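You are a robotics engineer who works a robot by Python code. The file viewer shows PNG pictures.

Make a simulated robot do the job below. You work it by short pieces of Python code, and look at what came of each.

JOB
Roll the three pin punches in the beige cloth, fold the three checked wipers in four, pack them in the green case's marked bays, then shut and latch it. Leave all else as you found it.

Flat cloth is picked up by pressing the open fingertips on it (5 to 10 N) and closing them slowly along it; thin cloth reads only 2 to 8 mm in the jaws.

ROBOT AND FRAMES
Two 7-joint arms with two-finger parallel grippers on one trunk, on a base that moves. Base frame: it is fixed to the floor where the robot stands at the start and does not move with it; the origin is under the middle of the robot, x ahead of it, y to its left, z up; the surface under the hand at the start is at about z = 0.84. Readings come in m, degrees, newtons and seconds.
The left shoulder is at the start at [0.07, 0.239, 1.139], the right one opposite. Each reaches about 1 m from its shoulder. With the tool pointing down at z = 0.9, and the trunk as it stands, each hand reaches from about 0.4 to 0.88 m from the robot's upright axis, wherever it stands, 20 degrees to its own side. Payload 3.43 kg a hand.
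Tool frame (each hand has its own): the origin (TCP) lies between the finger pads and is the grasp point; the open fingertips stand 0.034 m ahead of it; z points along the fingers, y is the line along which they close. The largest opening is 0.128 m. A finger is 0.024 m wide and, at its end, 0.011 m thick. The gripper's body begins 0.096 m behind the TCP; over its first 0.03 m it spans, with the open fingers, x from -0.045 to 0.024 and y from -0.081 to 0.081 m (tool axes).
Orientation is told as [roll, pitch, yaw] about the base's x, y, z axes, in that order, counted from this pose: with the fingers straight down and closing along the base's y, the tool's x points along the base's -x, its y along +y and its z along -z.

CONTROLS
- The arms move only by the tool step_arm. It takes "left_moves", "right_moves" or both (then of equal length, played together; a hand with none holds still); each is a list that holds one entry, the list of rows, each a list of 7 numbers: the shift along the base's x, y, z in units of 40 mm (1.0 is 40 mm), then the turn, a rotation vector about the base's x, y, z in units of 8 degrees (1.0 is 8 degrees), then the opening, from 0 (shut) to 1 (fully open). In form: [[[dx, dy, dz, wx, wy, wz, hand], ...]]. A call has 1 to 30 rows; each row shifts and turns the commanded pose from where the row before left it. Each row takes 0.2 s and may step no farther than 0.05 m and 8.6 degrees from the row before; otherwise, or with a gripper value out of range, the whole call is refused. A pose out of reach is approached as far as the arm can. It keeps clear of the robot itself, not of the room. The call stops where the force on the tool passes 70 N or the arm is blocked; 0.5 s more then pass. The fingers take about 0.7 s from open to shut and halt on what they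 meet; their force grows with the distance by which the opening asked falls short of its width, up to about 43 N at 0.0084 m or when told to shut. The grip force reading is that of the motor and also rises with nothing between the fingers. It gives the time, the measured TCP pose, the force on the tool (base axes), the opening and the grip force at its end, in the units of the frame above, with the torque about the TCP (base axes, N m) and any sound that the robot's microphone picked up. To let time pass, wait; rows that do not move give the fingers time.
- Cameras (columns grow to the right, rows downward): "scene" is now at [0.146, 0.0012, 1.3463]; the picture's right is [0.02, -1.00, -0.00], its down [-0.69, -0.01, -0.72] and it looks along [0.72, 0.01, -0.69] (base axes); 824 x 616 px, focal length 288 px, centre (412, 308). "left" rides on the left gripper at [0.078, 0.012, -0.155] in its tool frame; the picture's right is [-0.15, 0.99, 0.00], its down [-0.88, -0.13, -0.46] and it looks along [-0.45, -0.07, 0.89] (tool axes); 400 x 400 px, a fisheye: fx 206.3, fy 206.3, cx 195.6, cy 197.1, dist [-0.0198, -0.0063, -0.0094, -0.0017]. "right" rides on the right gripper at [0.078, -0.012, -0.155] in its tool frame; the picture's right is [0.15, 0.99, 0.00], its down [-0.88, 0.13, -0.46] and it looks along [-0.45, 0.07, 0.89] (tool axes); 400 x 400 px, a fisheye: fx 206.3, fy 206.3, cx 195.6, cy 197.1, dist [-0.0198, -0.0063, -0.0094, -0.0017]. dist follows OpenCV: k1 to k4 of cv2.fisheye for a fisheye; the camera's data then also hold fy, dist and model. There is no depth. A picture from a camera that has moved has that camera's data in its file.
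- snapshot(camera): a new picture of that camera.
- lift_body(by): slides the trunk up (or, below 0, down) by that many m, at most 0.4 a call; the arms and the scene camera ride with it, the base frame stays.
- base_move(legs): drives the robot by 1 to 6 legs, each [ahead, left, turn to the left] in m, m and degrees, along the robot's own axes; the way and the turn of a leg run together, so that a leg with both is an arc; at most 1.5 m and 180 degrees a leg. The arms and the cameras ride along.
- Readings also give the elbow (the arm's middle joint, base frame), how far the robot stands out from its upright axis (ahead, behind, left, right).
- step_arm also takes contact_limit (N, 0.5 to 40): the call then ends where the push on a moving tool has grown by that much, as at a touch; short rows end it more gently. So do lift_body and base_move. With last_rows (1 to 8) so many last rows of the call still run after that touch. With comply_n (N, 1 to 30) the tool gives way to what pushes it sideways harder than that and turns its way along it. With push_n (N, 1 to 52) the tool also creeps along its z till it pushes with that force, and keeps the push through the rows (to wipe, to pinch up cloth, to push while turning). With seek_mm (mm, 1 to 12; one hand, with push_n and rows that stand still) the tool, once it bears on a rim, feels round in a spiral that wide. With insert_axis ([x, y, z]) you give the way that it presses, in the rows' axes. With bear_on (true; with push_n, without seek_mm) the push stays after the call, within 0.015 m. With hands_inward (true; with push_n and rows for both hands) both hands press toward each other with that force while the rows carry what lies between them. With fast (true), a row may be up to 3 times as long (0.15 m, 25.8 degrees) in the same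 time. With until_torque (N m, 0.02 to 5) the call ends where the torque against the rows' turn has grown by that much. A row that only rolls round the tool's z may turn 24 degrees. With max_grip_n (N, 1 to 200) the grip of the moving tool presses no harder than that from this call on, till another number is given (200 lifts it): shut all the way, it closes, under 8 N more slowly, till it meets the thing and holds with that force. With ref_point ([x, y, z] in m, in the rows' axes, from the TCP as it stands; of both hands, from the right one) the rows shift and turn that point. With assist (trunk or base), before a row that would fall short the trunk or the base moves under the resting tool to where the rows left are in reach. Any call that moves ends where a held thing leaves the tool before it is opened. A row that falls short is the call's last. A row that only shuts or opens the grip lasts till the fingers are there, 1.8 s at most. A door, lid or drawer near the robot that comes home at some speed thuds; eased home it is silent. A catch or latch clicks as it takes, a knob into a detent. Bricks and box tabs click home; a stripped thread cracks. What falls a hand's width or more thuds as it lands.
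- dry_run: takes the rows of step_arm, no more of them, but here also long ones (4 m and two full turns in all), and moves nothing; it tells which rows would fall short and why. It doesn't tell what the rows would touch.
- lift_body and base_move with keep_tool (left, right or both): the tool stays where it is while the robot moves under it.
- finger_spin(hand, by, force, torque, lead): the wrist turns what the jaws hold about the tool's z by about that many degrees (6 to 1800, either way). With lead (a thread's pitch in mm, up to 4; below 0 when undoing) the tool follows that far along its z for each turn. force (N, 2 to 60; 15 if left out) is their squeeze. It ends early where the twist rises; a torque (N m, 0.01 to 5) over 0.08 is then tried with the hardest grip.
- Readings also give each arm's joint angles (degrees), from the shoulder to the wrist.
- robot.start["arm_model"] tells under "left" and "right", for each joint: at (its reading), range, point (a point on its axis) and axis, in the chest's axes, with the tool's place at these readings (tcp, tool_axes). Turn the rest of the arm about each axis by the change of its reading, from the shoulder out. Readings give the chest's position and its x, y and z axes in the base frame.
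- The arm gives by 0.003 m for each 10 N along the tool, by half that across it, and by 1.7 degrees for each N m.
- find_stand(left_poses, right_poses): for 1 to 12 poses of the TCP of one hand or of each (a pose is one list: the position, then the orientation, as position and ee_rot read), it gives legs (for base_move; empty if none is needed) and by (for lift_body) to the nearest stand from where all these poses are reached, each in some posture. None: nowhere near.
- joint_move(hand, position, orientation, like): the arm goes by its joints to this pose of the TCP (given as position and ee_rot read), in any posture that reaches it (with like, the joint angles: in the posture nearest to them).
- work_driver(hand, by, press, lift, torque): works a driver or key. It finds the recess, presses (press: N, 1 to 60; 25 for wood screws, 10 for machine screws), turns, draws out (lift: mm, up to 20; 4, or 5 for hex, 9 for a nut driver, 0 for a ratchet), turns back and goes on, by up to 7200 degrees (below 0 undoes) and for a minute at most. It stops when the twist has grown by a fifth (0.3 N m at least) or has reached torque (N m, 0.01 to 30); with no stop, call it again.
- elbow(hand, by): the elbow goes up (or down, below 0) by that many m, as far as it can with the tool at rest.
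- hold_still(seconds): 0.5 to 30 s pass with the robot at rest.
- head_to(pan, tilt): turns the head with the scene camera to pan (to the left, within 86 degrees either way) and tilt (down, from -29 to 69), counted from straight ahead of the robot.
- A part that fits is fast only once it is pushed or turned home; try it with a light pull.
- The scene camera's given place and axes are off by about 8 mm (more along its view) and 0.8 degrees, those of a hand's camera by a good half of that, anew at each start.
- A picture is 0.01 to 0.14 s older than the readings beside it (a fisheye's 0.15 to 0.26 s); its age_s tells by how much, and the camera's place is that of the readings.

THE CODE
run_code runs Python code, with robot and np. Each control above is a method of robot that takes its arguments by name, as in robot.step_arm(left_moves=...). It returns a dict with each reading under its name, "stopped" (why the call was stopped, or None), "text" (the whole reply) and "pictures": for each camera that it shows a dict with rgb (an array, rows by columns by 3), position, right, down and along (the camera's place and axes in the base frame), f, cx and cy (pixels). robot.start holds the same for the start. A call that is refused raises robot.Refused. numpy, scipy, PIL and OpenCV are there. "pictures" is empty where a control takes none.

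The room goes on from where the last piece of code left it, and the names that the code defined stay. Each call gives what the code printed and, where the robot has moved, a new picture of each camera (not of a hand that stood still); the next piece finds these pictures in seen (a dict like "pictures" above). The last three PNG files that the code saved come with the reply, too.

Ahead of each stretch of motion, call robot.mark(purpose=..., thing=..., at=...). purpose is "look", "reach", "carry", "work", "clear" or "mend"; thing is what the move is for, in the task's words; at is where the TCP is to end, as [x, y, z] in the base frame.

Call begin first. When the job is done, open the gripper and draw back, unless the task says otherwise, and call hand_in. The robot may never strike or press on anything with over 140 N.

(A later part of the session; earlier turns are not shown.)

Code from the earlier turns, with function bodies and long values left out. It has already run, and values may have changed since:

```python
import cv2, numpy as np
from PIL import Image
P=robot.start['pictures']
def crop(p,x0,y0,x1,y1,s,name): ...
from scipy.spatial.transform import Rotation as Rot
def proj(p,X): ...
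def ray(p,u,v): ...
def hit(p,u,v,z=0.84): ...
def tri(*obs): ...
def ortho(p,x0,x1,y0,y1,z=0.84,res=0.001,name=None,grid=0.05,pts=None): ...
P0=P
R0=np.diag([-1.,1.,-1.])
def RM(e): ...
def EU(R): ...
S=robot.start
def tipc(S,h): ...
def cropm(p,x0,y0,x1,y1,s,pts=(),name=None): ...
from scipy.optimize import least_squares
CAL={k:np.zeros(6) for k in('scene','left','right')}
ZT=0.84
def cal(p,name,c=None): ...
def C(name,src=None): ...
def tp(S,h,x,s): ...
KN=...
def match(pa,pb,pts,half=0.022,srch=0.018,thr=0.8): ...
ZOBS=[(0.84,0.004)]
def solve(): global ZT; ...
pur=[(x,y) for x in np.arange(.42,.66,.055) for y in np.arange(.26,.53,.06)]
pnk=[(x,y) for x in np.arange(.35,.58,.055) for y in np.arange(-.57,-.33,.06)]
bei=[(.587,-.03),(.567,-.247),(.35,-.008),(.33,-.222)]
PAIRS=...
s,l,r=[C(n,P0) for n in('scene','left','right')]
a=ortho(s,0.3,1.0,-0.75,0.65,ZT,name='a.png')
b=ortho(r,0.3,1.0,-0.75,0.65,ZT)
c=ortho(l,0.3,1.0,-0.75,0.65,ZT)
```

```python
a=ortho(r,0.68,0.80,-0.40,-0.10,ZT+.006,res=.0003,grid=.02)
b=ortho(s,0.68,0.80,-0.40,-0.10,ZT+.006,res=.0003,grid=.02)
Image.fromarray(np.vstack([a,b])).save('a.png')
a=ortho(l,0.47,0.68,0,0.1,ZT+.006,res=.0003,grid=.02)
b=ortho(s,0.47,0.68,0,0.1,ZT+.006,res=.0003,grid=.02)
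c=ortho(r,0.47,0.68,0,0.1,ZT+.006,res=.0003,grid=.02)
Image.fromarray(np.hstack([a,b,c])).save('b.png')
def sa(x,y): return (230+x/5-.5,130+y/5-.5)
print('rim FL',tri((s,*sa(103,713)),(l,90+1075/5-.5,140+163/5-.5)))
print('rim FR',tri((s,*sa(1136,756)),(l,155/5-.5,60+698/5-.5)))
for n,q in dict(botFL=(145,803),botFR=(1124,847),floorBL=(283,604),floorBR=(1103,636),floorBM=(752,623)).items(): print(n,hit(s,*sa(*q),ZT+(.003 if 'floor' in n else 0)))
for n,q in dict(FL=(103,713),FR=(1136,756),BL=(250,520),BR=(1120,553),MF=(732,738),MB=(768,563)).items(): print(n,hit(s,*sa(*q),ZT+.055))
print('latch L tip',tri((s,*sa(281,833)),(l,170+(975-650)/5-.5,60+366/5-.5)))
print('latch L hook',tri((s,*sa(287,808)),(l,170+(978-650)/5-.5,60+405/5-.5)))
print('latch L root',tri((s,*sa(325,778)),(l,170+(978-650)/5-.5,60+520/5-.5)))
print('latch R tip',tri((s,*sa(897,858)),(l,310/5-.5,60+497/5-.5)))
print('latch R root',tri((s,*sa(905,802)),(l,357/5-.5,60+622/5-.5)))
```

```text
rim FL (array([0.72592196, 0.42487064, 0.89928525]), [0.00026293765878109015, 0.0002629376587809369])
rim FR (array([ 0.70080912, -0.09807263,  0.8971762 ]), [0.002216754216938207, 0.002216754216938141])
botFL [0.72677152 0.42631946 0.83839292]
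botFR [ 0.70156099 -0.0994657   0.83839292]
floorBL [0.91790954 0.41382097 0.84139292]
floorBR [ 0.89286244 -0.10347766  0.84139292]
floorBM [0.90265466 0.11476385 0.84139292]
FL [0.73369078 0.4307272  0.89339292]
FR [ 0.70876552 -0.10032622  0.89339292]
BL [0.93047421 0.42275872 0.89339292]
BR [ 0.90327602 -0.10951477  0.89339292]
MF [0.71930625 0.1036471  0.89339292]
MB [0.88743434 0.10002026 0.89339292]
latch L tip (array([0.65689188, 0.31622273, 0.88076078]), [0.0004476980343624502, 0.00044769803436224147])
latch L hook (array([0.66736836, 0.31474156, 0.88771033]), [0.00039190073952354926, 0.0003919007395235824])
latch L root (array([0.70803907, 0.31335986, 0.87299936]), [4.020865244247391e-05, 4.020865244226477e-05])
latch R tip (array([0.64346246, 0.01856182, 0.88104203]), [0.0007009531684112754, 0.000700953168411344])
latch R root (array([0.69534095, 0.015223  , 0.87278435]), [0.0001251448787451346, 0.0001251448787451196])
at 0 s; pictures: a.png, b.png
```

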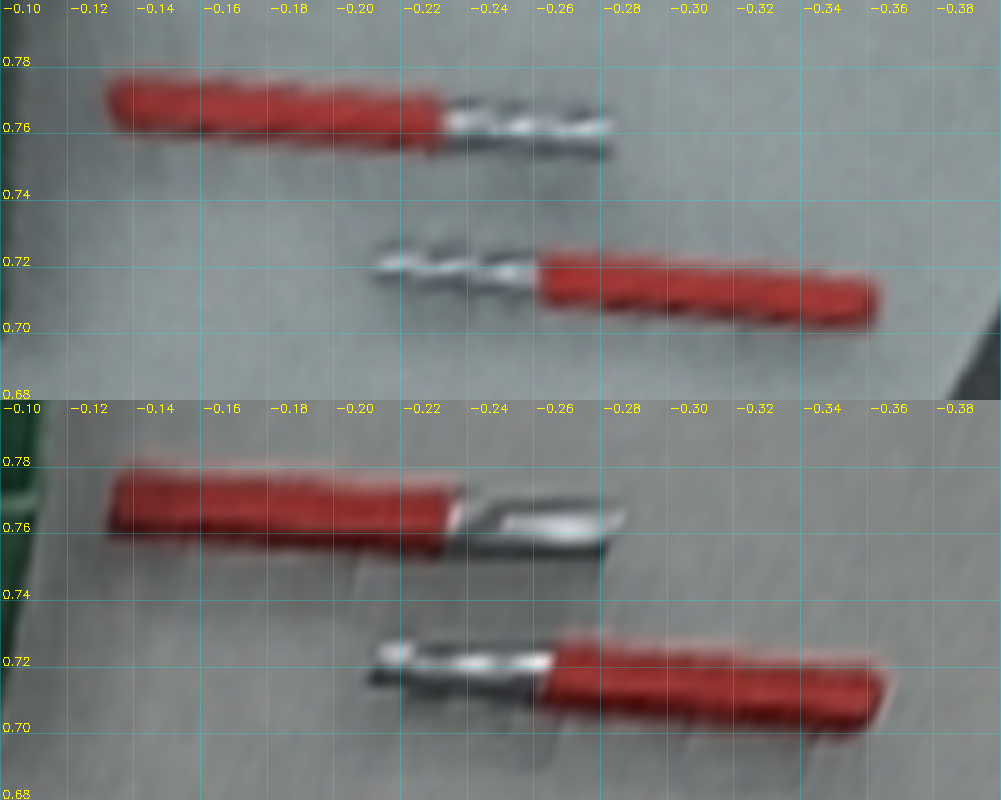

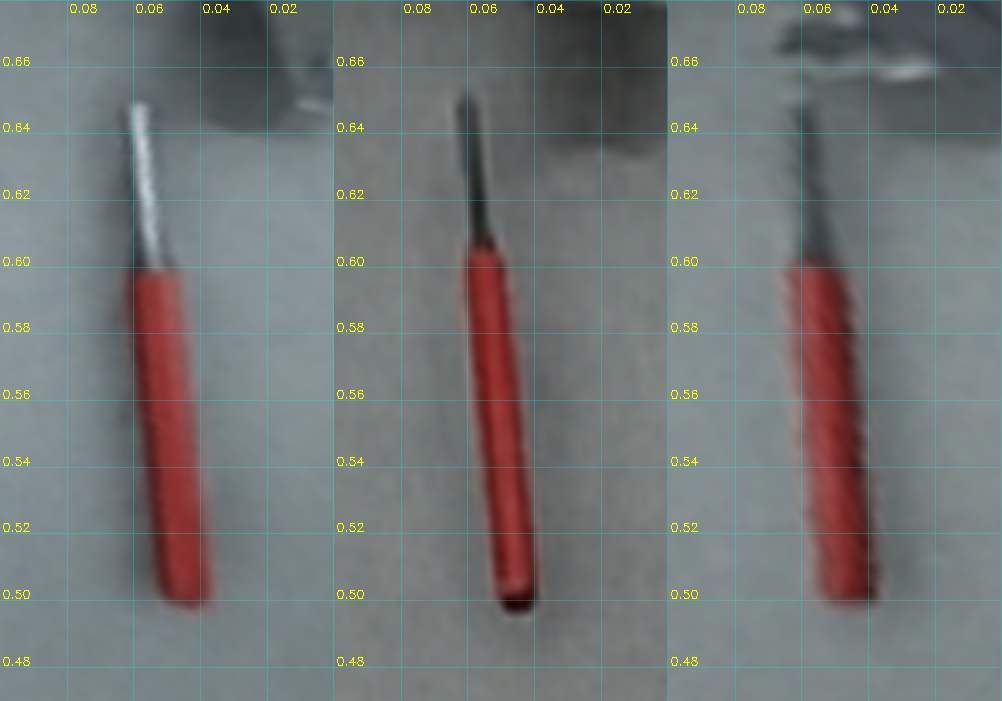

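```python
from scipy.interpolate import PchipInterpolator, CubicSpline
ST=dict(robot.start); W=0.1282
CMD={h:np.array(list(ST[h+'_position'])+list(ST[h+'_ee_rot'])+[W],float) for h in('left','right')}
def sync(h):
    e=np.array(ST[h+'_ee_rot'],float); e[2]+=360*np.round((CMD[h][5]-e[2])/360)
    CMD[h][:3]=ST[h+'_position'];CMD[h][3:6]=e
def upd(r,show=True):
    global LAST
    LAST=r
    for k,v in r.items():
        if k not in('pictures','text'): ST[k]=v
    if show:
        print('t',r.get('clock'),'stopped:',r.get('stopped'),'| base',r.get('robot x, y, heading'),'chest z',ST['chest position'][2])
        for h in('left','right'):
            if h+'_position' in r: print(' ',h[0],r[h+'_position'],r[h+'_ee_rot'],'w',r[h+'_grip_width'],'gf',r[h+'_grip_force'],'F',r[h+'_ft_force'],'j',np.round(r[h+'_joint angles']).astype(int).tolist())
        known=('clock','left_','right_','trunk travel','robot x','stands out','chest','head pan')
        for ln in r['text'].split('\n'):
            if ln.strip() and not ln.startswith(known): print('  >',ln)
    return r
def P7(pos,yaw,w,roll=0,pitch=0): return np.array([pos[0],pos[1],pos[2],roll,pitch,yaw,w],float)
def curve(start,wps):
    Q=np.array([start]+list(wps),float)
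    d=[max(np.linalg.norm(b[:3]-a[:3])/.04,np.linalg.norm(b[3:6]-a[3:6])/8,abs(b[6]-a[6])/.04,1e-3) for a,b in zip(Q[:-1],Q[1:])]
    t=np.concatenate([[0],np.cumsum(d)]);t/=t[-1]
    return PchipInterpolator(t,Q,axis=0)
def ease(n,a=0.2):
    t=(np.arange(n)+.5)/n; v=np.minimum(1,np.minimum(t,1-t)/a*.75+.25) if a else np.ones(n)
    return np.cumsum(v)/v.sum()
def torows(start,poses):
    rows=[];a=start
    for b in poses:
        rv=Rot.from_matrix(RM(b[3:6])@RM(a[3:6]).T).as_rotvec(degrees=True)
        rows.append([float(x) for x in list((b[:3]-a[:3])/.04)+list(rv/8)+[np.clip(b[6]/W,0,1)]]);a=b
    return rows
def okrows(rows,v):
    r=np.array(rows);return np.linalg.norm(r[:,:3],axis=1).max()*.04<=v and np.linalg.norm(r[:,3:6],axis=1).max()*8<=8.5
def plan(left=None,right=None,v=0.045,n=2,a=0.2,start=None):
    st=start or CMD
    cs={h:curve(st[h],w) for h,w in(('left',left),('right',right)) if w is not None}
    while True:
        ps={h:c(ease(n,a)) for h,c in cs.items()}
        if all(okrows(torows(st[h],p),v) for h,p in ps.items()): return ps
        n+=1
def play(ps,show=True,**kw):
    n=len(next(iter(ps.values())));k=int(np.ceil(n/30));m=int(np.ceil(n/k))
    for i in range(0,n,m):
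        args={h+'_moves':[torows(CMD[h],p[i:i+m])] for h,p in ps.items()}
        r=robot.step_arm(**args,**kw)
        for h,p in ps.items(): CMD[h]=np.array(p[i:i+m][-1],float)
        upd(r,show and (i+m>=n or r['stopped']))
        for h in ps:
            e=np.linalg.norm(CMD[h][:3]-r[h+'_position']);er=np.degrees(Rot.from_matrix(RM(CMD[h][3:6])@RM(r[h+'_ee_rot']).T).magnitude())
            if e>.003 or er>1.5: print('  !',h,'off by',np.round(np.array(r[h+'_position'])-CMD[h][:3],4),round(er,1))
        if r['stopped']:
            for h in ps: sync(h)
            break
    return r
def go(left=None,right=None,v=0.045,n=2,a=0.2,show=True,**kw): return play(plan(left,right,v,n,a),show,**kw)
def dry(left=None,right=None,v=0.045):
    ps=plan(left,right,v,a=0)
    n=len(next(iter(ps.values())))
    if n>30:
        idx=np.round(np.linspace(n/30-1,n-1,30)).astype(int);ps={h:p[idx] for h,p in ps.items()}
    r=robot.dry_run(**{h+'_moves':[torows(CMD[h],p)] for h,p in ps.items()});print(r['text']);return r
def mark(p,t,at): robot.mark(purpose=p,thing=t,at=[float(x) for x in at[:3]])
TIP=0.034
def along(a,b,d): a=np.array(a);b=np.array(b);return a+(b-a)/np.linalg.norm(b-a)*d
gA=along((.499,.045),(.649,.060),.06);gB=along((.769,-.132),(.760,-.284),.06);gC=along((.709,-.363),(.721,-.212),.06)
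O=np.array([.343,-.114]);CY=-5.5;U=np.array([np.cos(np.radians(CY)),np.sin(np.radians(CY))]);V=np.array([-U[1],U[0]])
def cl(s,v,z): return np.array(list(O+U*s+V*v)+[z])
z0=ZT+TIP
dry(left=[P7([*gA,z0+.06],5.7,.04),P7([*gA,z0],5.7,.04),P7([*gA,z0+.06],5.7,.04),P7(cl(.055,-.015,z0+.05),84.5,.04),P7(cl(.055,-.015,z0),84.5,.04)])
dry(right=[P7([*gC,z0+.06],-94.5,.04),P7([*gC,z0],-94.5,.04),P7([*gC,z0+.06],-94.5,.04),P7(cl(.085,-.015,z0+.05),-95.5,.04),P7(cl(.085,-.015,z0),-95.5,.04),P7([*gB,z0+.06],-93.5,.04),P7([*gB,z0],-93.5,.04),P7(cl(.115,-.015,z0+.05),-275.5,.04),P7(cl(.115,-.015,z0),-275.5,.04)])
print(hit(s,622,548,0),hit(s,248,520,0),hit(s,278,510,0),hit(s,412,545,0.15))
```

```text
every row is in reach
right hand would fall short: row 30 (row 30: joint 3, 7 at its end (1 is at the shoulder); short by 0.039 m and 1.0 degrees; another posture of the arm reaches the last pose; with assist the robot looks for a place from which the rows are in reach)
[ 0.29942404 -0.7571964   0.        ] [0.36041002 0.62737883 0.        ] [0.39381839 0.52446125 0.        ] [0.27850344 0.00238302 0.15      ]
at 0 s; pictures: scene
```

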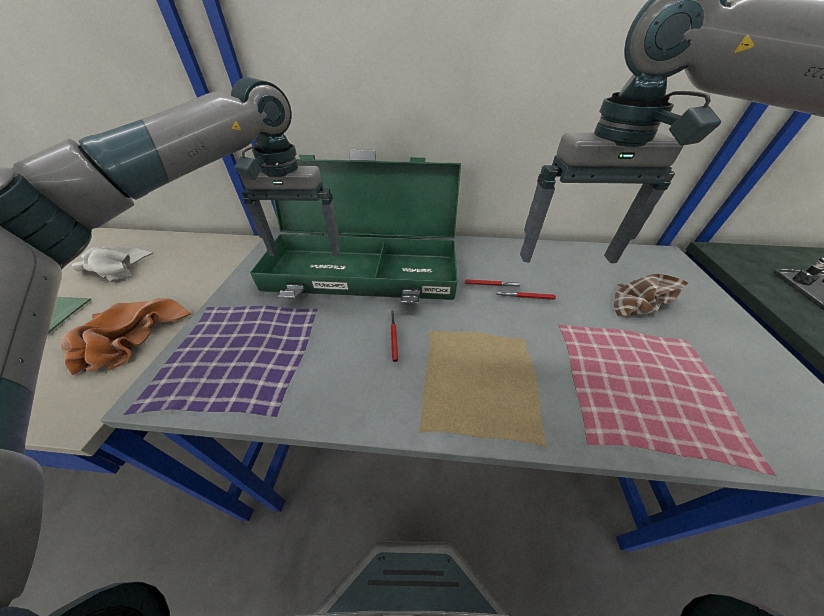

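```python
mark('reach','pin punches',[*gC,z0])
r_=go(left=[P7([*gA,z0+.055],5.7,.04)],right=[P7([*gC,z0+.055],-94.5,.04)])
```

```text
t 4.2 stopped: None | base [0.0005, 0.0029, -0.0] chest z 1.1386
  l [0.5571, 0.0509, 0.9292] [0.1, -0.1, 5.4] w 0.04 gf 0.1 F [0.6, 0.3, -0.6] j [90, 24, -86, 106, -89, 94, -92]
  r [0.7127, -0.3033, 0.9287] [0.0, 0.0, -94.6] w 0.04 gf 0.1 F [-0.1, -0.4, -0.1] j [104, 38, -110, 77, -77, 81, -49]
  > left joints allow a turn about the tool's z of: [80.0, -260.0]
  > right joints allow a turn about the tool's z of: [230.0, -120.0]
at 4 s; pictures: scene, right, left
```

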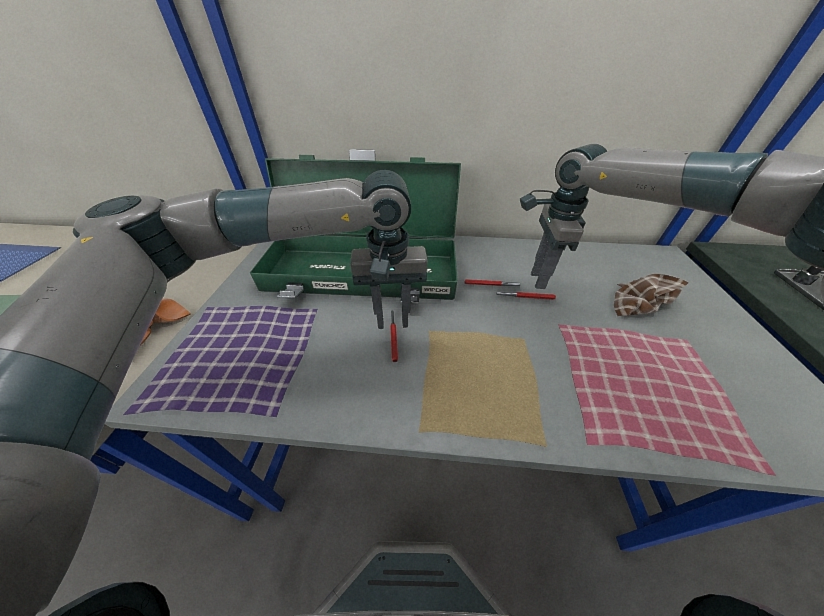

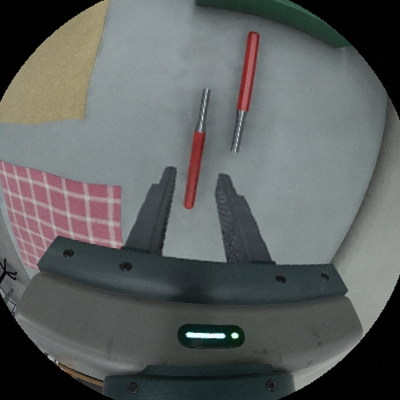

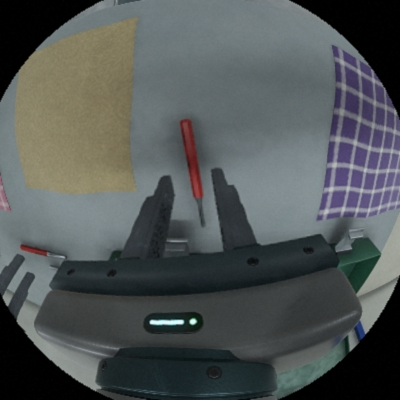

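```python
P1=dict(seen)
s1,l1,r1=[C(n) for n in('scene','left','right')]
PAIRS+=match(l1,l,[(x,y) for x in np.arange(.44,.66,.05) for y in (.26,.30)]+bei[:1])+match(l1,r,bei)+match(r1,r,[(x,y) for x in(.61,.57,.53,.48) for y in(-.35,-.39,-.44,-.5)]+bei[:2])+match(l1,s1,bei)
solve()
s1,l1,r1=[C(n) for n in('scene','left','right')]
a=ortho(r1,0.68,0.80,-0.40,-0.10,ZT+.006,res=.0003,grid=.02,pts=[gB,gC])
b=ortho(l1,0.47,0.68,0,0.1,ZT+.006,res=.0003,grid=.02,pts=[gA])
Image.fromarray(a).save('a.png');Image.fromarray(b).save('b.png')
cropm(r1,130,20,290,260,5,name='c.png');
```

```text
scene [-3.6  5.1 -5. ] [-0.31  0.16 -0.08]
left [ 3.5 -0.2 -2.3] [ 0.05 -0.18  0.28]
right [-0.2 -1.1  2.6] [-0.3   0.05  0.18]
ZT 0.8385716320322945 rms 0.45448205125718544 98
at 4 s; pictures: a.png, b.png, c.png
```

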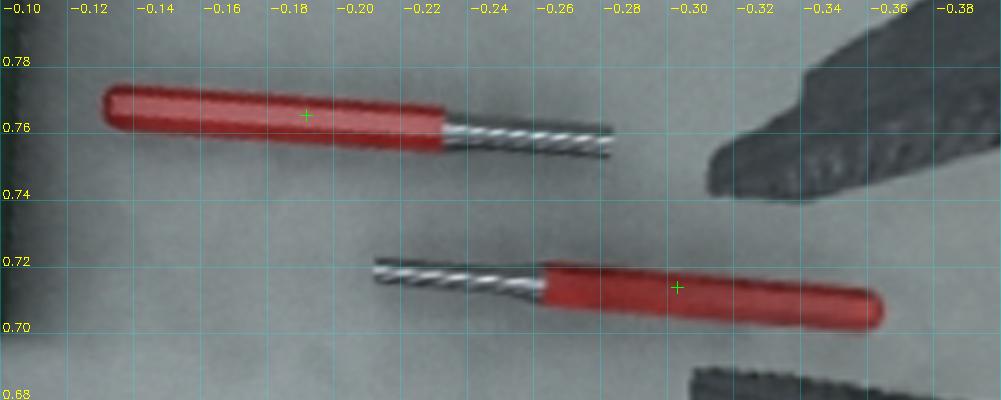

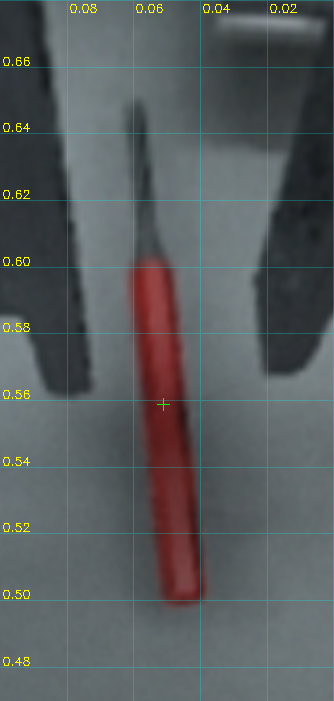

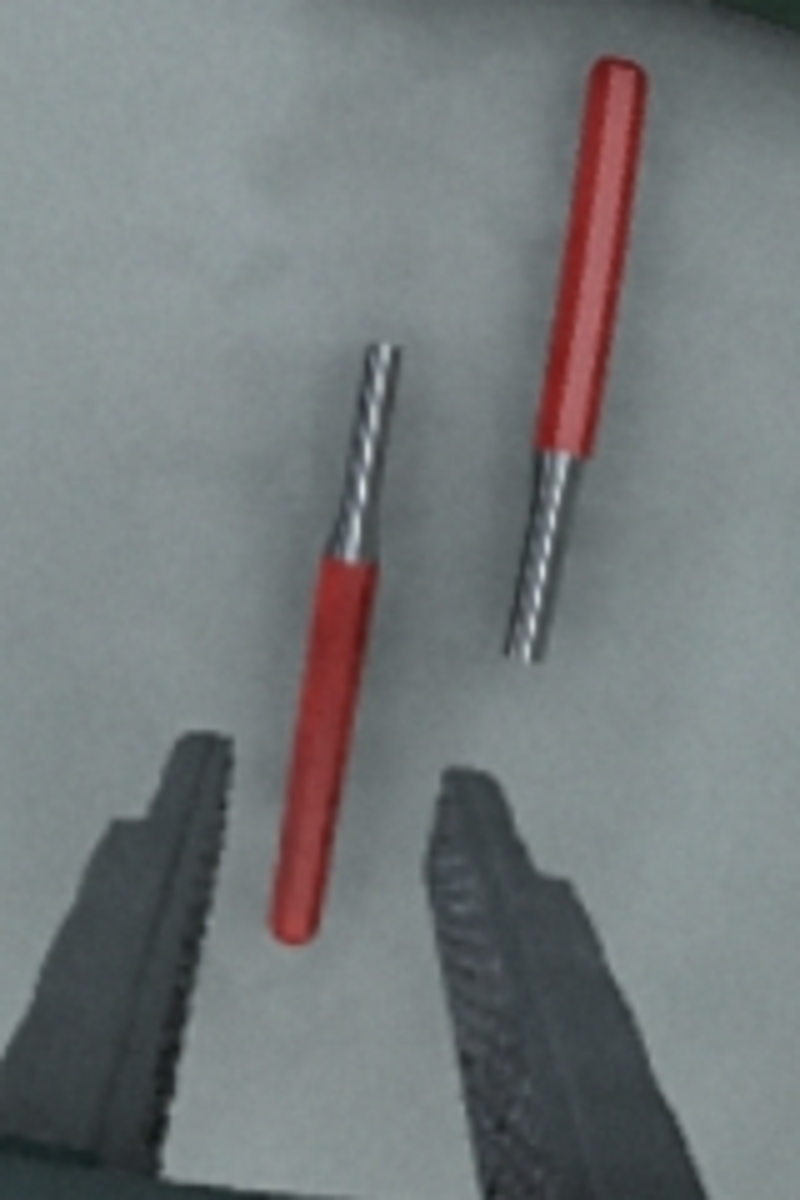

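```python
gA=np.array([.5595,.0503]);gC=np.array([.7115,-.304]);gB=np.array([.764,-.192])
z0=ZT+TIP
go(left=[P7([*gA,z0+.009],5.7,.036)],right=[P7([*gC,z0+.009],-94.5,.036)],v=.025,show=False)
r_=go(left=[P7([*gA,z0-.005],5.7,.036)],right=[P7([*gC,z0-.005],-94.5,.036)],v=.002,a=0,contact_limit=3.5)
```

```text
t 7.2 stopped: stopped in row 8 (left hand): the force on the tool changed by as much as was asked; the commanded pose now lies on the row's line, as far along as the tool got | base [0.0005, 0.0029, -0.0] chest z 1.1383
  l [0.5579, 0.0498, 0.8742] [0.1, 0.0, 5.4] w 0.0367 gf 0.1 F [-0.1, -0.2, 0.7] j [86, 23, -88, 106, -94, 91, -92]
  r [0.7105, -0.3039, 0.874] [0.0, 0.0, -94.7] w 0.0367 gf 0.1 F [-0.1, -0.3, 1.1] j [100, 38, -112, 78, -79, 76, -48]
  > left joints allow a turn about the tool's z of: [80.0, -270.0]
  > right joints allow a turn about the tool's z of: [230.0, -120.0]
  > stopped in row 8 (left hand): the force on the tool changed by as much as was asked; the commanded pose now lies on the row's line, as far along as the tool got
  ! left off by [-0.0016 -0.0005  0.0066] 0.3
  ! right off by [-0.001   0.0001  0.0064] 0.2
at 7 s; pictures: scene, right, left
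```

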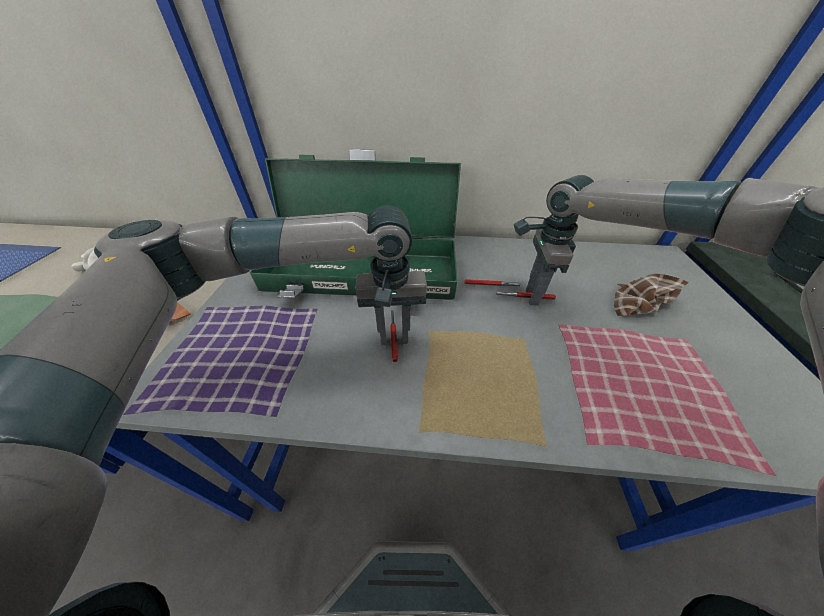

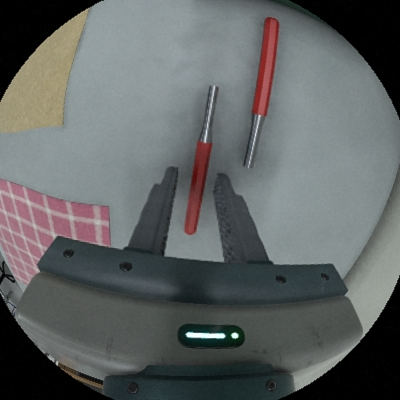

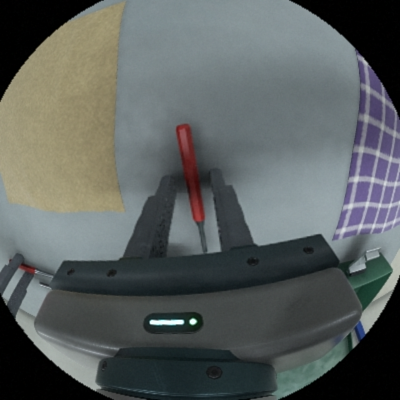

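```python
ZOBS.append((0.840,0.0004));solve();z0=0.874
def hold(h,**k):
    q=CMD[h].copy()
    for n,i in dict(x=0,y=1,z=2,roll=3,pitch=4,yaw=5,w=6).items():
        if n in k:q[i]=k[n]
        if 'd'+n in k:q[i]+=k['d'+n]
    return q
go(left=[hold('left',z=z0+.0012,w=0)],right=[hold('right',z=z0+.0012,w=0)],n=5,a=0,max_grip_n=25)
pA=cl(.055,-.015,z0+.005)
mark('carry','pin punch',pA)
go(left=[hold('left',dz=.035),P7(pA+[0.01,.02,.04],80,0),P7(pA+[0,0,.006],84.5,0)],right=[hold('right',dz=.05)])
r_=go(left=[P7(pA-[0,0,.006],84.5,0)],v=.002,a=0,contact_limit=3)
```

```text
scene [-3.1  5.  -5.2] [-0.28  0.12 -0.11]
left [ 3.1 -0.1 -3. ] [ 0.06 -0.16  0.25]
right [-0.2 -1.1  2.1] [-0.33  0.06  0.15]
ZT 0.8393116743905972 rms 0.4845917658481625 98
t 9.0 stopped: None | base [0.0005, 0.0029, -0.0] chest z 1.1384
  l [0.5588, 0.05, 0.8746] [0.3, 0.2, 5.8] w 0.0133 gf 22.6 F [-0.3, -0.1, 0.4] j [86, 23, -88, 105, -94, 91, -92]
  r [0.7111, -0.3047, 0.8744] [-0.2, 0.1, -94.7] w 0.0133 gf 24.8 F [-0.3, -0.2, 0.2] j [100, 38, -112, 77, -79, 76, -48]
  > left joints allow a turn about the tool's z of: [80.0, -270.0]
  > right joints allow a turn about the tool's z of: [230.0, -120.0]
t 13.2 stopped: None | base [0.0005, 0.0029, -0.0] chest z 1.1384
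  l [0.3967, -0.1343, 0.8848] [0.2, -0.1, 84.7] w 0.0133 gf 22.4 F [0.8, 0.2, -0.8] j [86, -2, -89, 111, -93, 92, 18]
  r [0.7109, -0.3046, 0.9254] [-0.2, 0.1, -94.7] w 0.0133 gf 25.2 F [-0.4, 0.5, -1.6] j [103, 38, -110, 78, -77, 81, -48]
  > left joints allow a turn about the tool's z of: [190.0, -150.0]
  > right joints allow a turn about the tool's z of: [230.0, -120.0]
t 15.3 stopped: stopped in row 7 (left hand): the force on the tool changed by as much as was asked; the commanded pose now lies on the row's line, as far along as the tool got | base [0.0005, 0.0029, -0.0] chest z 1.1384
  l [0.3964, -0.1343, 0.8754] [0.2, -0.1, 84.9] w 0.0133 gf 22.7 F [0.1, -0.3, 0.2] j [85, -2, -90, 111, -94, 92, 18]
  r [0.7109, -0.3047, 0.9251] [-0.2, 0.1, -94.7] w 0.0133 gf 24.8 F [-0.2, 0.1, -1.7] j [103, 38, -110, 78, -77, 81, -48]
  > left joints allow a turn about the tool's z of: [190.0, -160.0]
  > stopped in row 7 (left hand): the force on the tool changed by as much as was asked; the commanded pose now lies on the row's line, as far along as the tool got
at 15 s; pictures: scene, right, left
```

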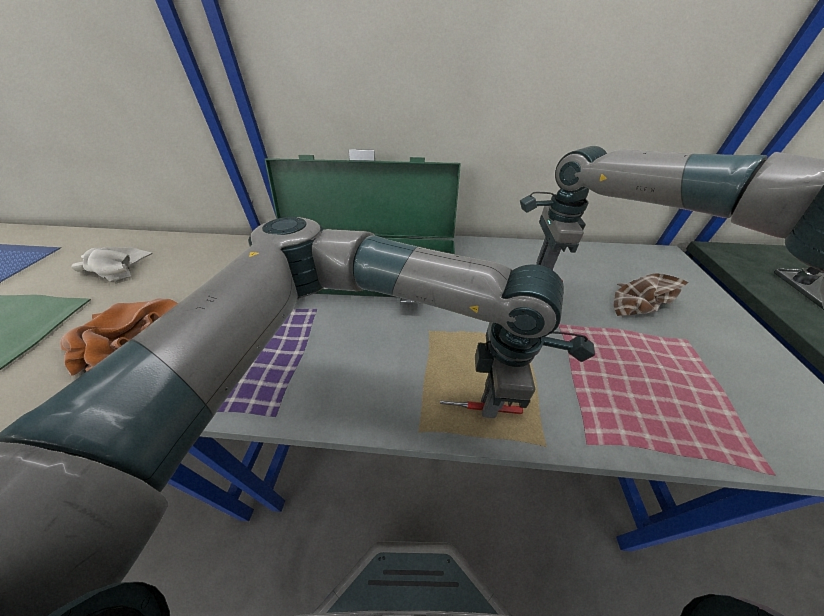

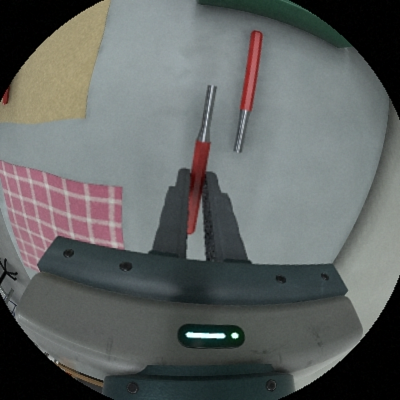

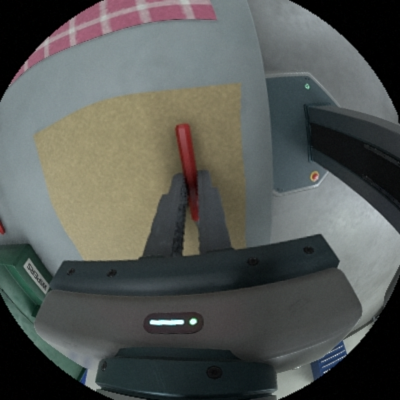

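```python
s2=C('scene');Rl=RM(ST['left_ee_rot']);pl=np.array(ST['left_position'])
cropm(s2,450,250,610,430,6,[pl+Rl@np.array([x,.012,z]) for x in(.078,.09,.1,.11,.12) for z in(-.155,-.175)],name='a.png')
mark('clear','pin punch',[.45,.17,.96])
go(left=[hold('left',w=.023,dz=.0008)],n=3,a=0,show=False)
pC=cl(.085,-.015,z0+.0018)
go(left=[hold('left',dz=.035),P7([.42,-.02,.95],84.5,.023)],v=.04,show=False)
mark('carry','pin punch',pC)
go(left=[P7([.44,.14,.955],84.5,.023),P7([.45,.19,.955],84.5,.023)],right=[P7(pC+[.02,-.01,.04],-95.5,0),P7(pC+[0,0,.004],-95.5,0)],v=.04,show=False)
r_=go(right=[P7(pC-[0,0,.003],-95.5,0)],v=.002,a=0,contact_limit=3)
```

```text
t 23.6 stopped: stopped in row 4 (right hand): the force on the tool changed by as much as was asked; the commanded pose now lies on the row's line, as far along as the tool got | base [0.0005, 0.0029, -0.0] chest z 1.1386
  l [0.4502, 0.1913, 0.9551] [-0.3, -0.1, 84.4] w 0.023 gf 0.1 F [0.4, -0.9, -0.3] j [89, 45, -78, 132, -84, 99, -9]
  r [0.4263, -0.1375, 0.8753] [-0.3, 0.2, -95.6] w 0.0133 gf 25.5 F [-0.1, 0.2, -0.2] j [104, 35, -112, 134, -91, 72, 13]
  > right joints allow a turn about the tool's z of: [160.0, -180.0]
  > stopped in row 4 (right hand): the force on the tool changed by as much as was asked; the commanded pose now lies on the row's line, as far along as the tool got
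at 24 s; pictures: scene, right, left, a.png
```

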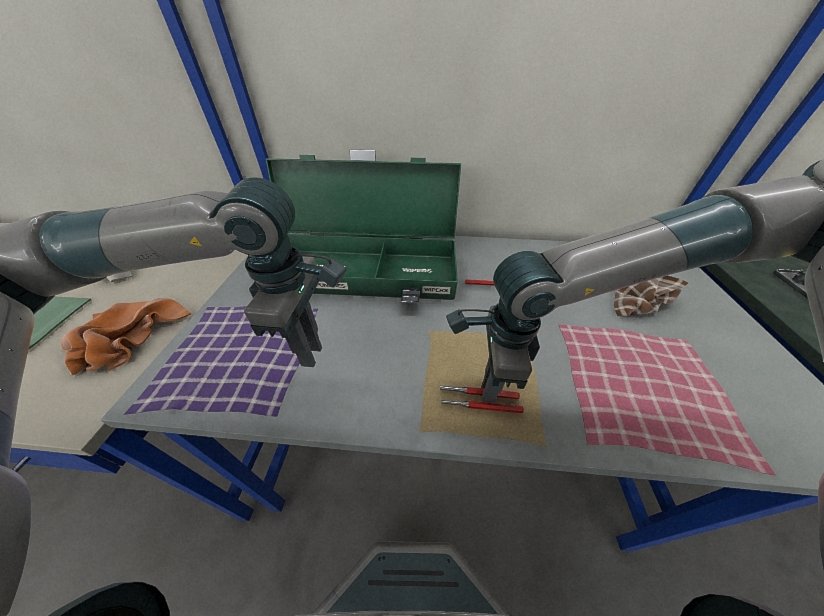

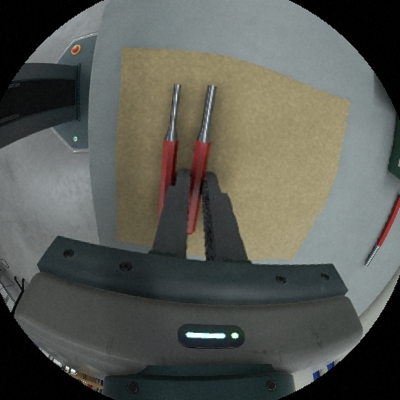

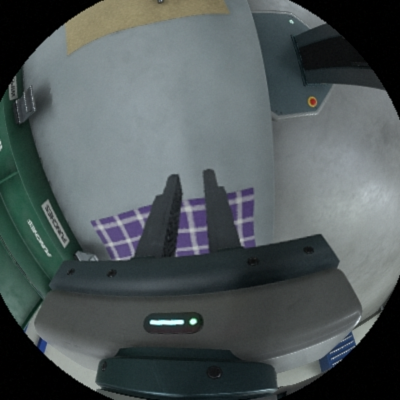

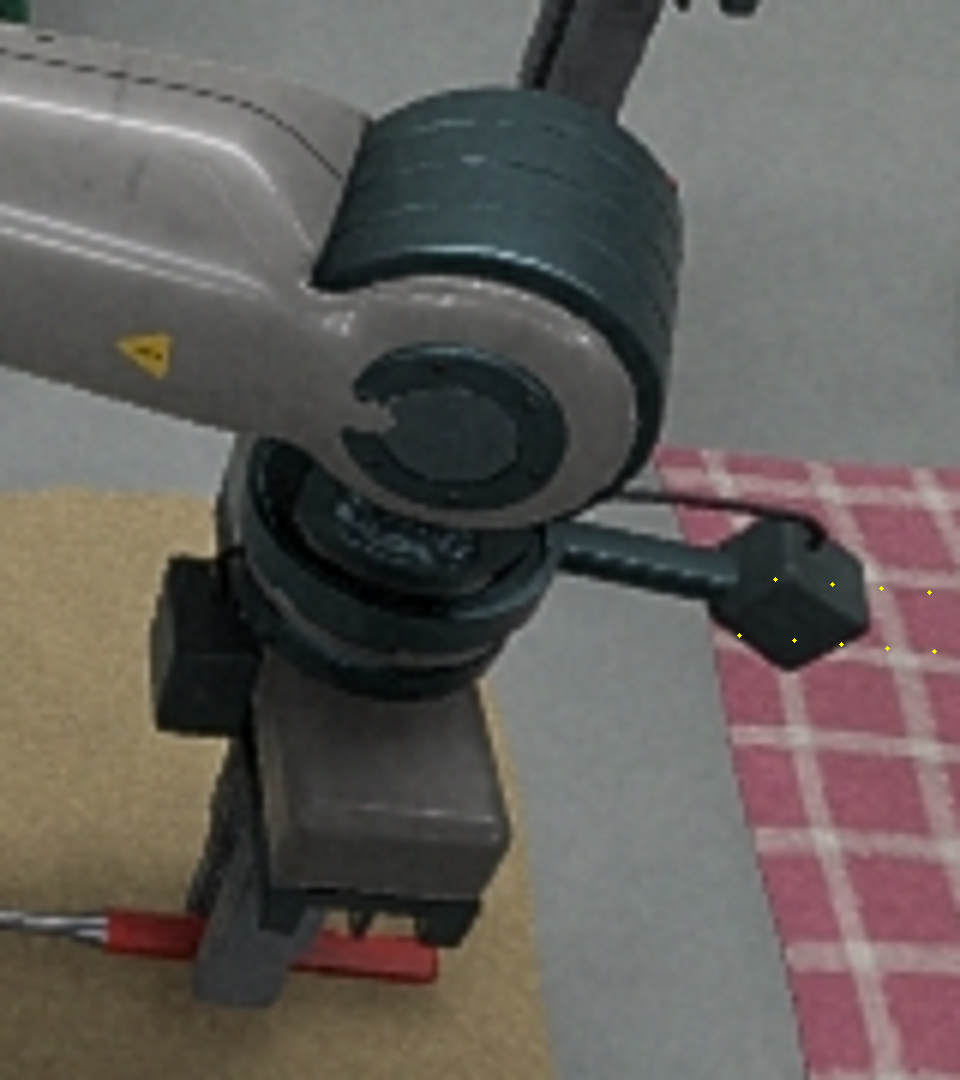

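```python
mark('clear','pin punch',CMD['right'][:3]+[0,0,.03])
go(right=[hold('right',w=.021,dz=.0008)],n=3,a=0,show=False)
wp=[hold('right',dz=.03,dyaw=-4),P7([.6,-.17,.935],-185,.036),P7([*gB,z0+.03],-273.8,.036),P7([*gB,z0+.0012],-273.8,.036)]
d=dry(right=wp)
if 'every row' in d['text']:
    mark('reach','pin punch',[*gB,z0])
    r_=go(right=wp)
```

```text
every row is in reach
t 32.7 stopped: None | base [0.0005, 0.0029, -0.0] chest z 1.1386
  l [0.4502, 0.1914, 0.9552] [-0.3, -0.1, 84.4] w 0.023 gf 0.2 F [0.5, -0.6, 0.0] j [89, 45, -78, 132, -84, 99, -8]
  r [0.7649, -0.1922, 0.875] [0.3, -0.1, 86.6] w 0.0353 gf 0.1 F [0.0, 0.1, 0.2] j [101, 20, -119, 61, -68, 73, 129]
  > right joints allow a turn about the tool's z of: [50.0, -300.0]
at 33 s; pictures: scene, right
```

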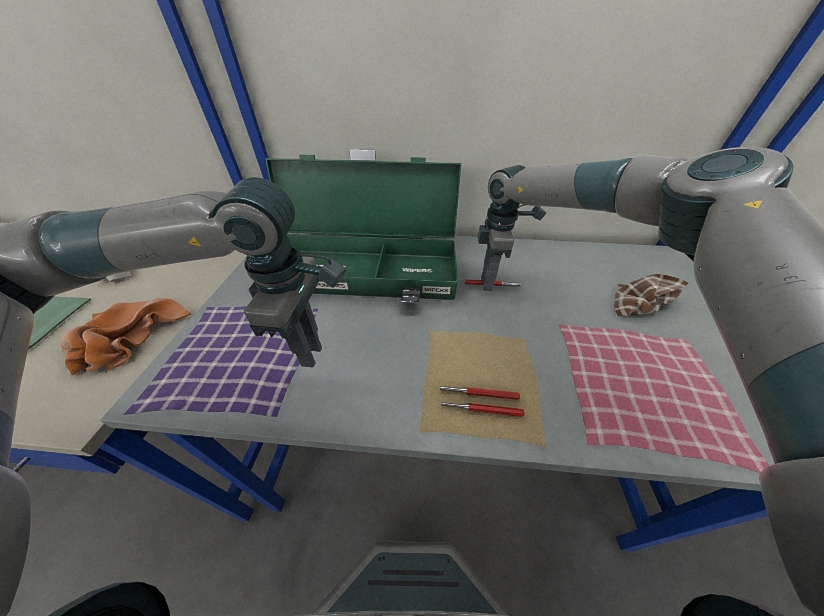

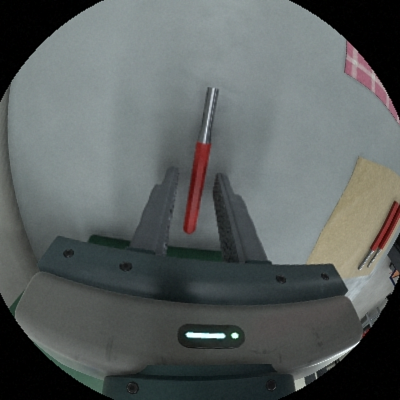

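```python
go(right=[hold('right',w=0)],n=5,a=0,max_grip_n=25)
pB=cl(.115,-.015,z0+.0018)
mark('carry','pin punch',pB)
go(right=[hold('right',dz=.03,dyaw=6),P7([.61,-.17,.93],-185,0),P7(pB+[.005,0,.03],-100,0),P7(pB+[0,0,.004],-95.5,0)],show=False)
r_=go(right=[P7(pB-[0,0,.003],-95.5,0)],v=.002,a=0,contact_limit=3)
```

```text
t 34.2 stopped: None | base [0.0005, 0.0029, -0.0] chest z 1.1386
  l [0.4501, 0.1915, 0.9552] [-0.3, -0.1, 84.4] w 0.023 gf 0.1 F [0.5, -0.4, -0.5] j [89, 45, -78, 132, -84, 99, -8]
  r [0.7647, -0.1922, 0.8747] [0.4, 0.0, 86.5] w 0.0133 gf 25.2 F [-0.6, -0.1, 0.0] j [101, 20, -119, 61, -68, 73, 129]
  > right joints allow a turn about the tool's z of: [50.0, -300.0]
t 41.4 stopped: stopped in row 4 (right hand): the force on the tool changed by as much as was asked; the commanded pose now lies on the row's line, as far along as the tool got | base [0.0005, 0.0029, -0.0] chest z 1.139
  l [0.4502, 0.1913, 0.9551] [-0.3, -0.1, 84.4] w 0.023 gf 0.1 F [-0.2, -1.0, -0.7] j [89, 45, -78, 132, -84, 99, -9]
  r [0.4567, -0.1396, 0.8753] [0.0, -0.2, -95.6] w 0.0133 gf 24.9 F [-0.2, -0.5, -0.4] j [103, 35, -111, 129, -90, 73, 8]
  > right joints allow a turn about the tool's z of: [160.0, -170.0]
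  > stopped in row 4 (right hand): the force on the tool changed by as much as was asked; the commanded pose now lies on the row's line, as far along as the tool got
at 41 s; pictures: scene, right
```

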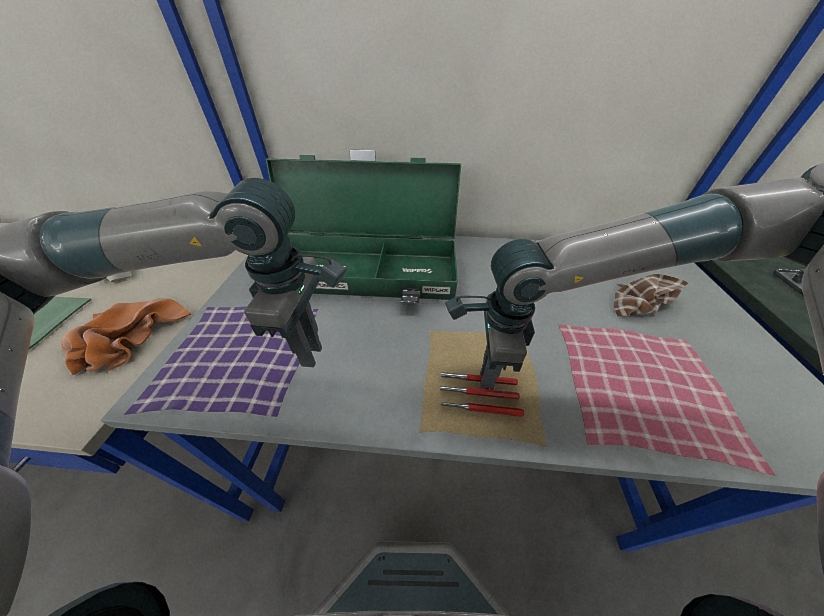

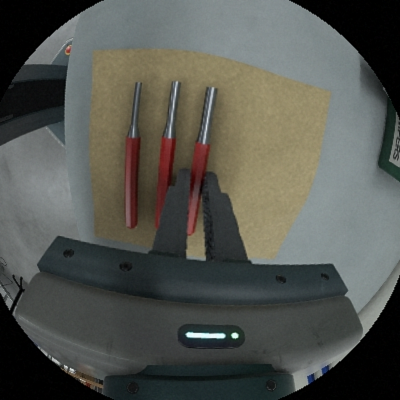

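```python
pg=cl(.085,-.015,z0+.0035)
mark('work','pin punches',pg)
go(right=[hold('right',w=.021,dz=.0008)],n=3,a=0,show=False)
go(right=[hold('right',dz=.02),P7(pg+[.008,0,.024],-95.5,.07),P7(pg+[0,0,.018],-95.5,.088),P7(pg+[0,0,.014],-95.5,.088),P7(pg,-95.5,.088)],v=.012,show=False)
r_=go(right=[P7(pg,-95.5,.043)],n=10,a=0,max_grip_n=10)
```

```text
t 47.7 stopped: None | base [0.0005, 0.0029, -0.0] chest z 1.1399
  l [0.4501, 0.1913, 0.9552] [-0.3, -0.1, 84.4] w 0.023 gf 0.0 F [0.2, -0.3, -0.5] j [89, 45, -78, 132, -84, 99, -9]
  r [0.426, -0.1373, 0.8777] [-0.1, 0.0, -95.2] w 0.0454 gf 0.1 F [-0.8, -0.1, 0.3] j [103, 35, -111, 134, -91, 73, 12]
  > right joints allow a turn about the tool's z of: [160.0, -180.0]
at 48 s; pictures: scene, right
```

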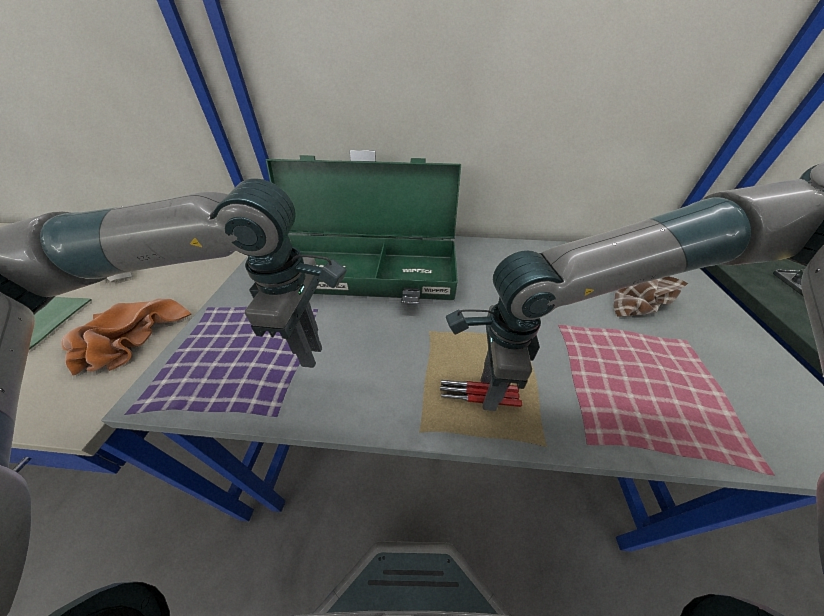

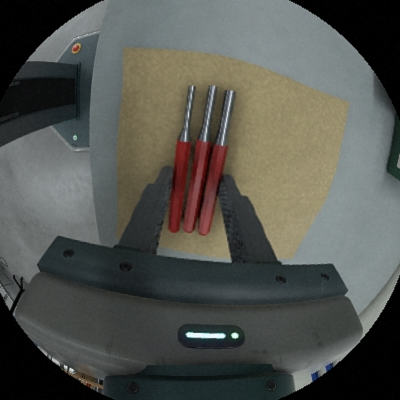

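```python
r2=C('right')
a=ortho(r2,0.30,0.62,-0.28,0.03,.841,res=.0004,grid=.02,pts=[cl(0,v,0) for v in(-.088,0,.088)],name='a.png')
mark('clear','pin punches',CMD['right'][:3]+[0,0,.05])
go(right=[hold('right',dz=.006,w=.053),hold('right',dz=.055,w=.053)],v=.025,show=False)
mark('reach','beige cloth',cl(.02,-.088,z0))
upd(robot.base_move(legs=[[-.13,-.115,0]]))
for h in CMD: sync(h)
```

```text
t 51.0 stopped: None | base [-0.1292, -0.1165, -0.2] chest z 1.1399
  l [0.3194, 0.0773, 0.955] [-0.3, -0.1, 84.4] w 0.023 gf 0.1 F [-0.3, 0.0, -0.5] j [88, 45, -78, 132, -84, 99, -9]
  r [0.2949, -0.2514, 0.9322] [-0.1, 0.0, -95.2] w 0.0526 gf 0.0 F [0.2, 0.3, 0.4] j [109, 36, -107, 134, -83, 75, 10]
at 51 s; pictures: scene, right, left, a.png
```

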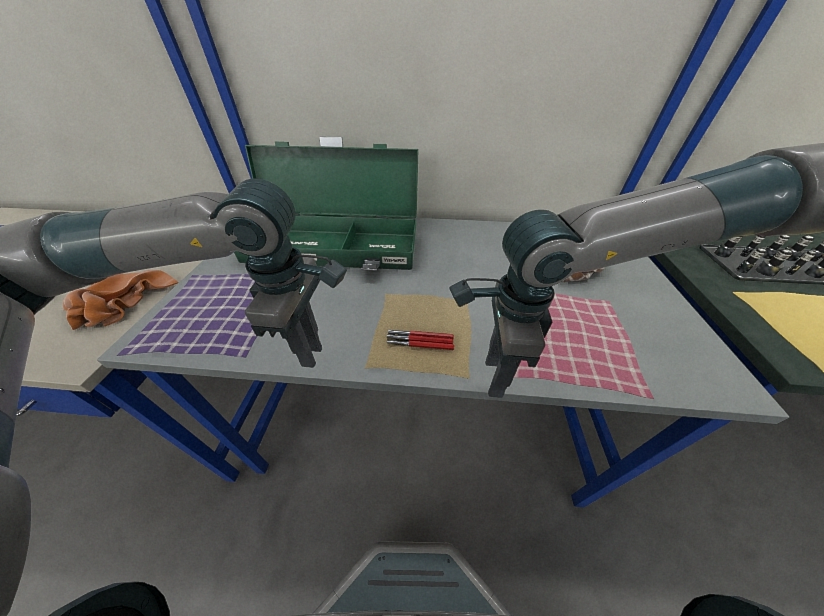

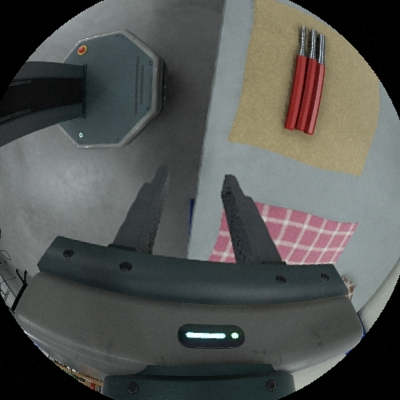

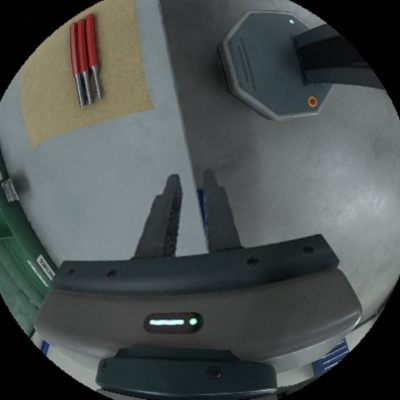

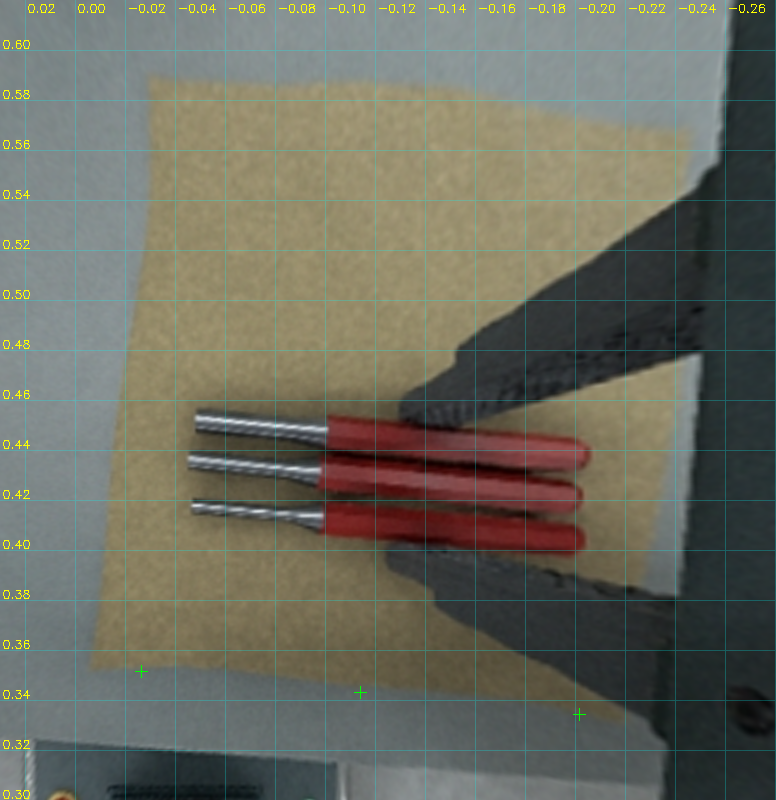

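```python
s3,l3,r3=[C(n) for n in('scene','left','right')]
def diffs(M):
    return np.round([(hit(cal(pb,nb),*ub,.841)-hit(cal(pa,na),*ua,.841))[:2]*1e3 for na,pa,ua,nb,pb,ub in M],1).tolist()
s=C('scene',P0)
print(diffs(match(s3,s,bei+[(.38,.53),(.38,.26),(.31,-.57),(.57,-.61)])))
print(diffs(match(l3,s,bei)),diffs(match(r3,s,bei)))
def PT(tip,yaw,w,roll=0,pitch=0):
    R=RM([roll,pitch,yaw]);return P7(np.array(tip)-R[:,2]*TIP,yaw,w,roll,pitch)
def PR(tip,R,w,yawref):
    e=EU(R);e[2]+=360*np.round((yawref-e[2])/360);return np.array(list(np.array(tip)-R[:,2]*TIP)+list(e)+[w])
def rot(axis,deg): a=np.array(list(axis)+[0]*(3-len(axis)),float);return Rot.from_rotvec(a/np.linalg.norm(a)*deg,degrees=True).as_matrix()
def flapP(h,s,z,w,lean=0,v=.088,tau=9):
    sg=1 if h=='left' else -1; yaw=CY+90*sg
    R=rot(V,lean)@rot(U,-sg*tau)@RM([0,0,yaw])
    return PR(cl(s,sg*v,z),R,w,yaw)
print(flapP('left',.02,.843,.024),RM(flapP('left',.02,.843,.024,30)[3:6])[:,2])
for tau in(9,12):
    dry(**{h:[flapP(h,.02,.87,.024,tau=tau),flapP(h,.02,.843,.024,tau=tau),flapP(h,.06,.875,0,15,tau=tau),flapP(h,.10,.862,0,35,tau=tau)] for h in CMD})
```

```text
[[0.6, 0.0], [1.6, 1.3], [0.9, 0.1], [0.4, 0.2], [0.2, -0.2], [0.3, -0.1]]
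[[1.6, -3.2], [-0.5, -2.3]] [[0.9, 0.0], [-0.6, -0.7]]
[ 3.71852132e-01 -2.30277644e-02  8.76581404e-01  0.00000000e+00
  9.00000000e+00  8.45000000e+01  2.40000000e-02] [-0.50656419 -0.10838141 -0.85536319]
every row is in reach
every row is in reach
at 51 s; pictures: scene
```

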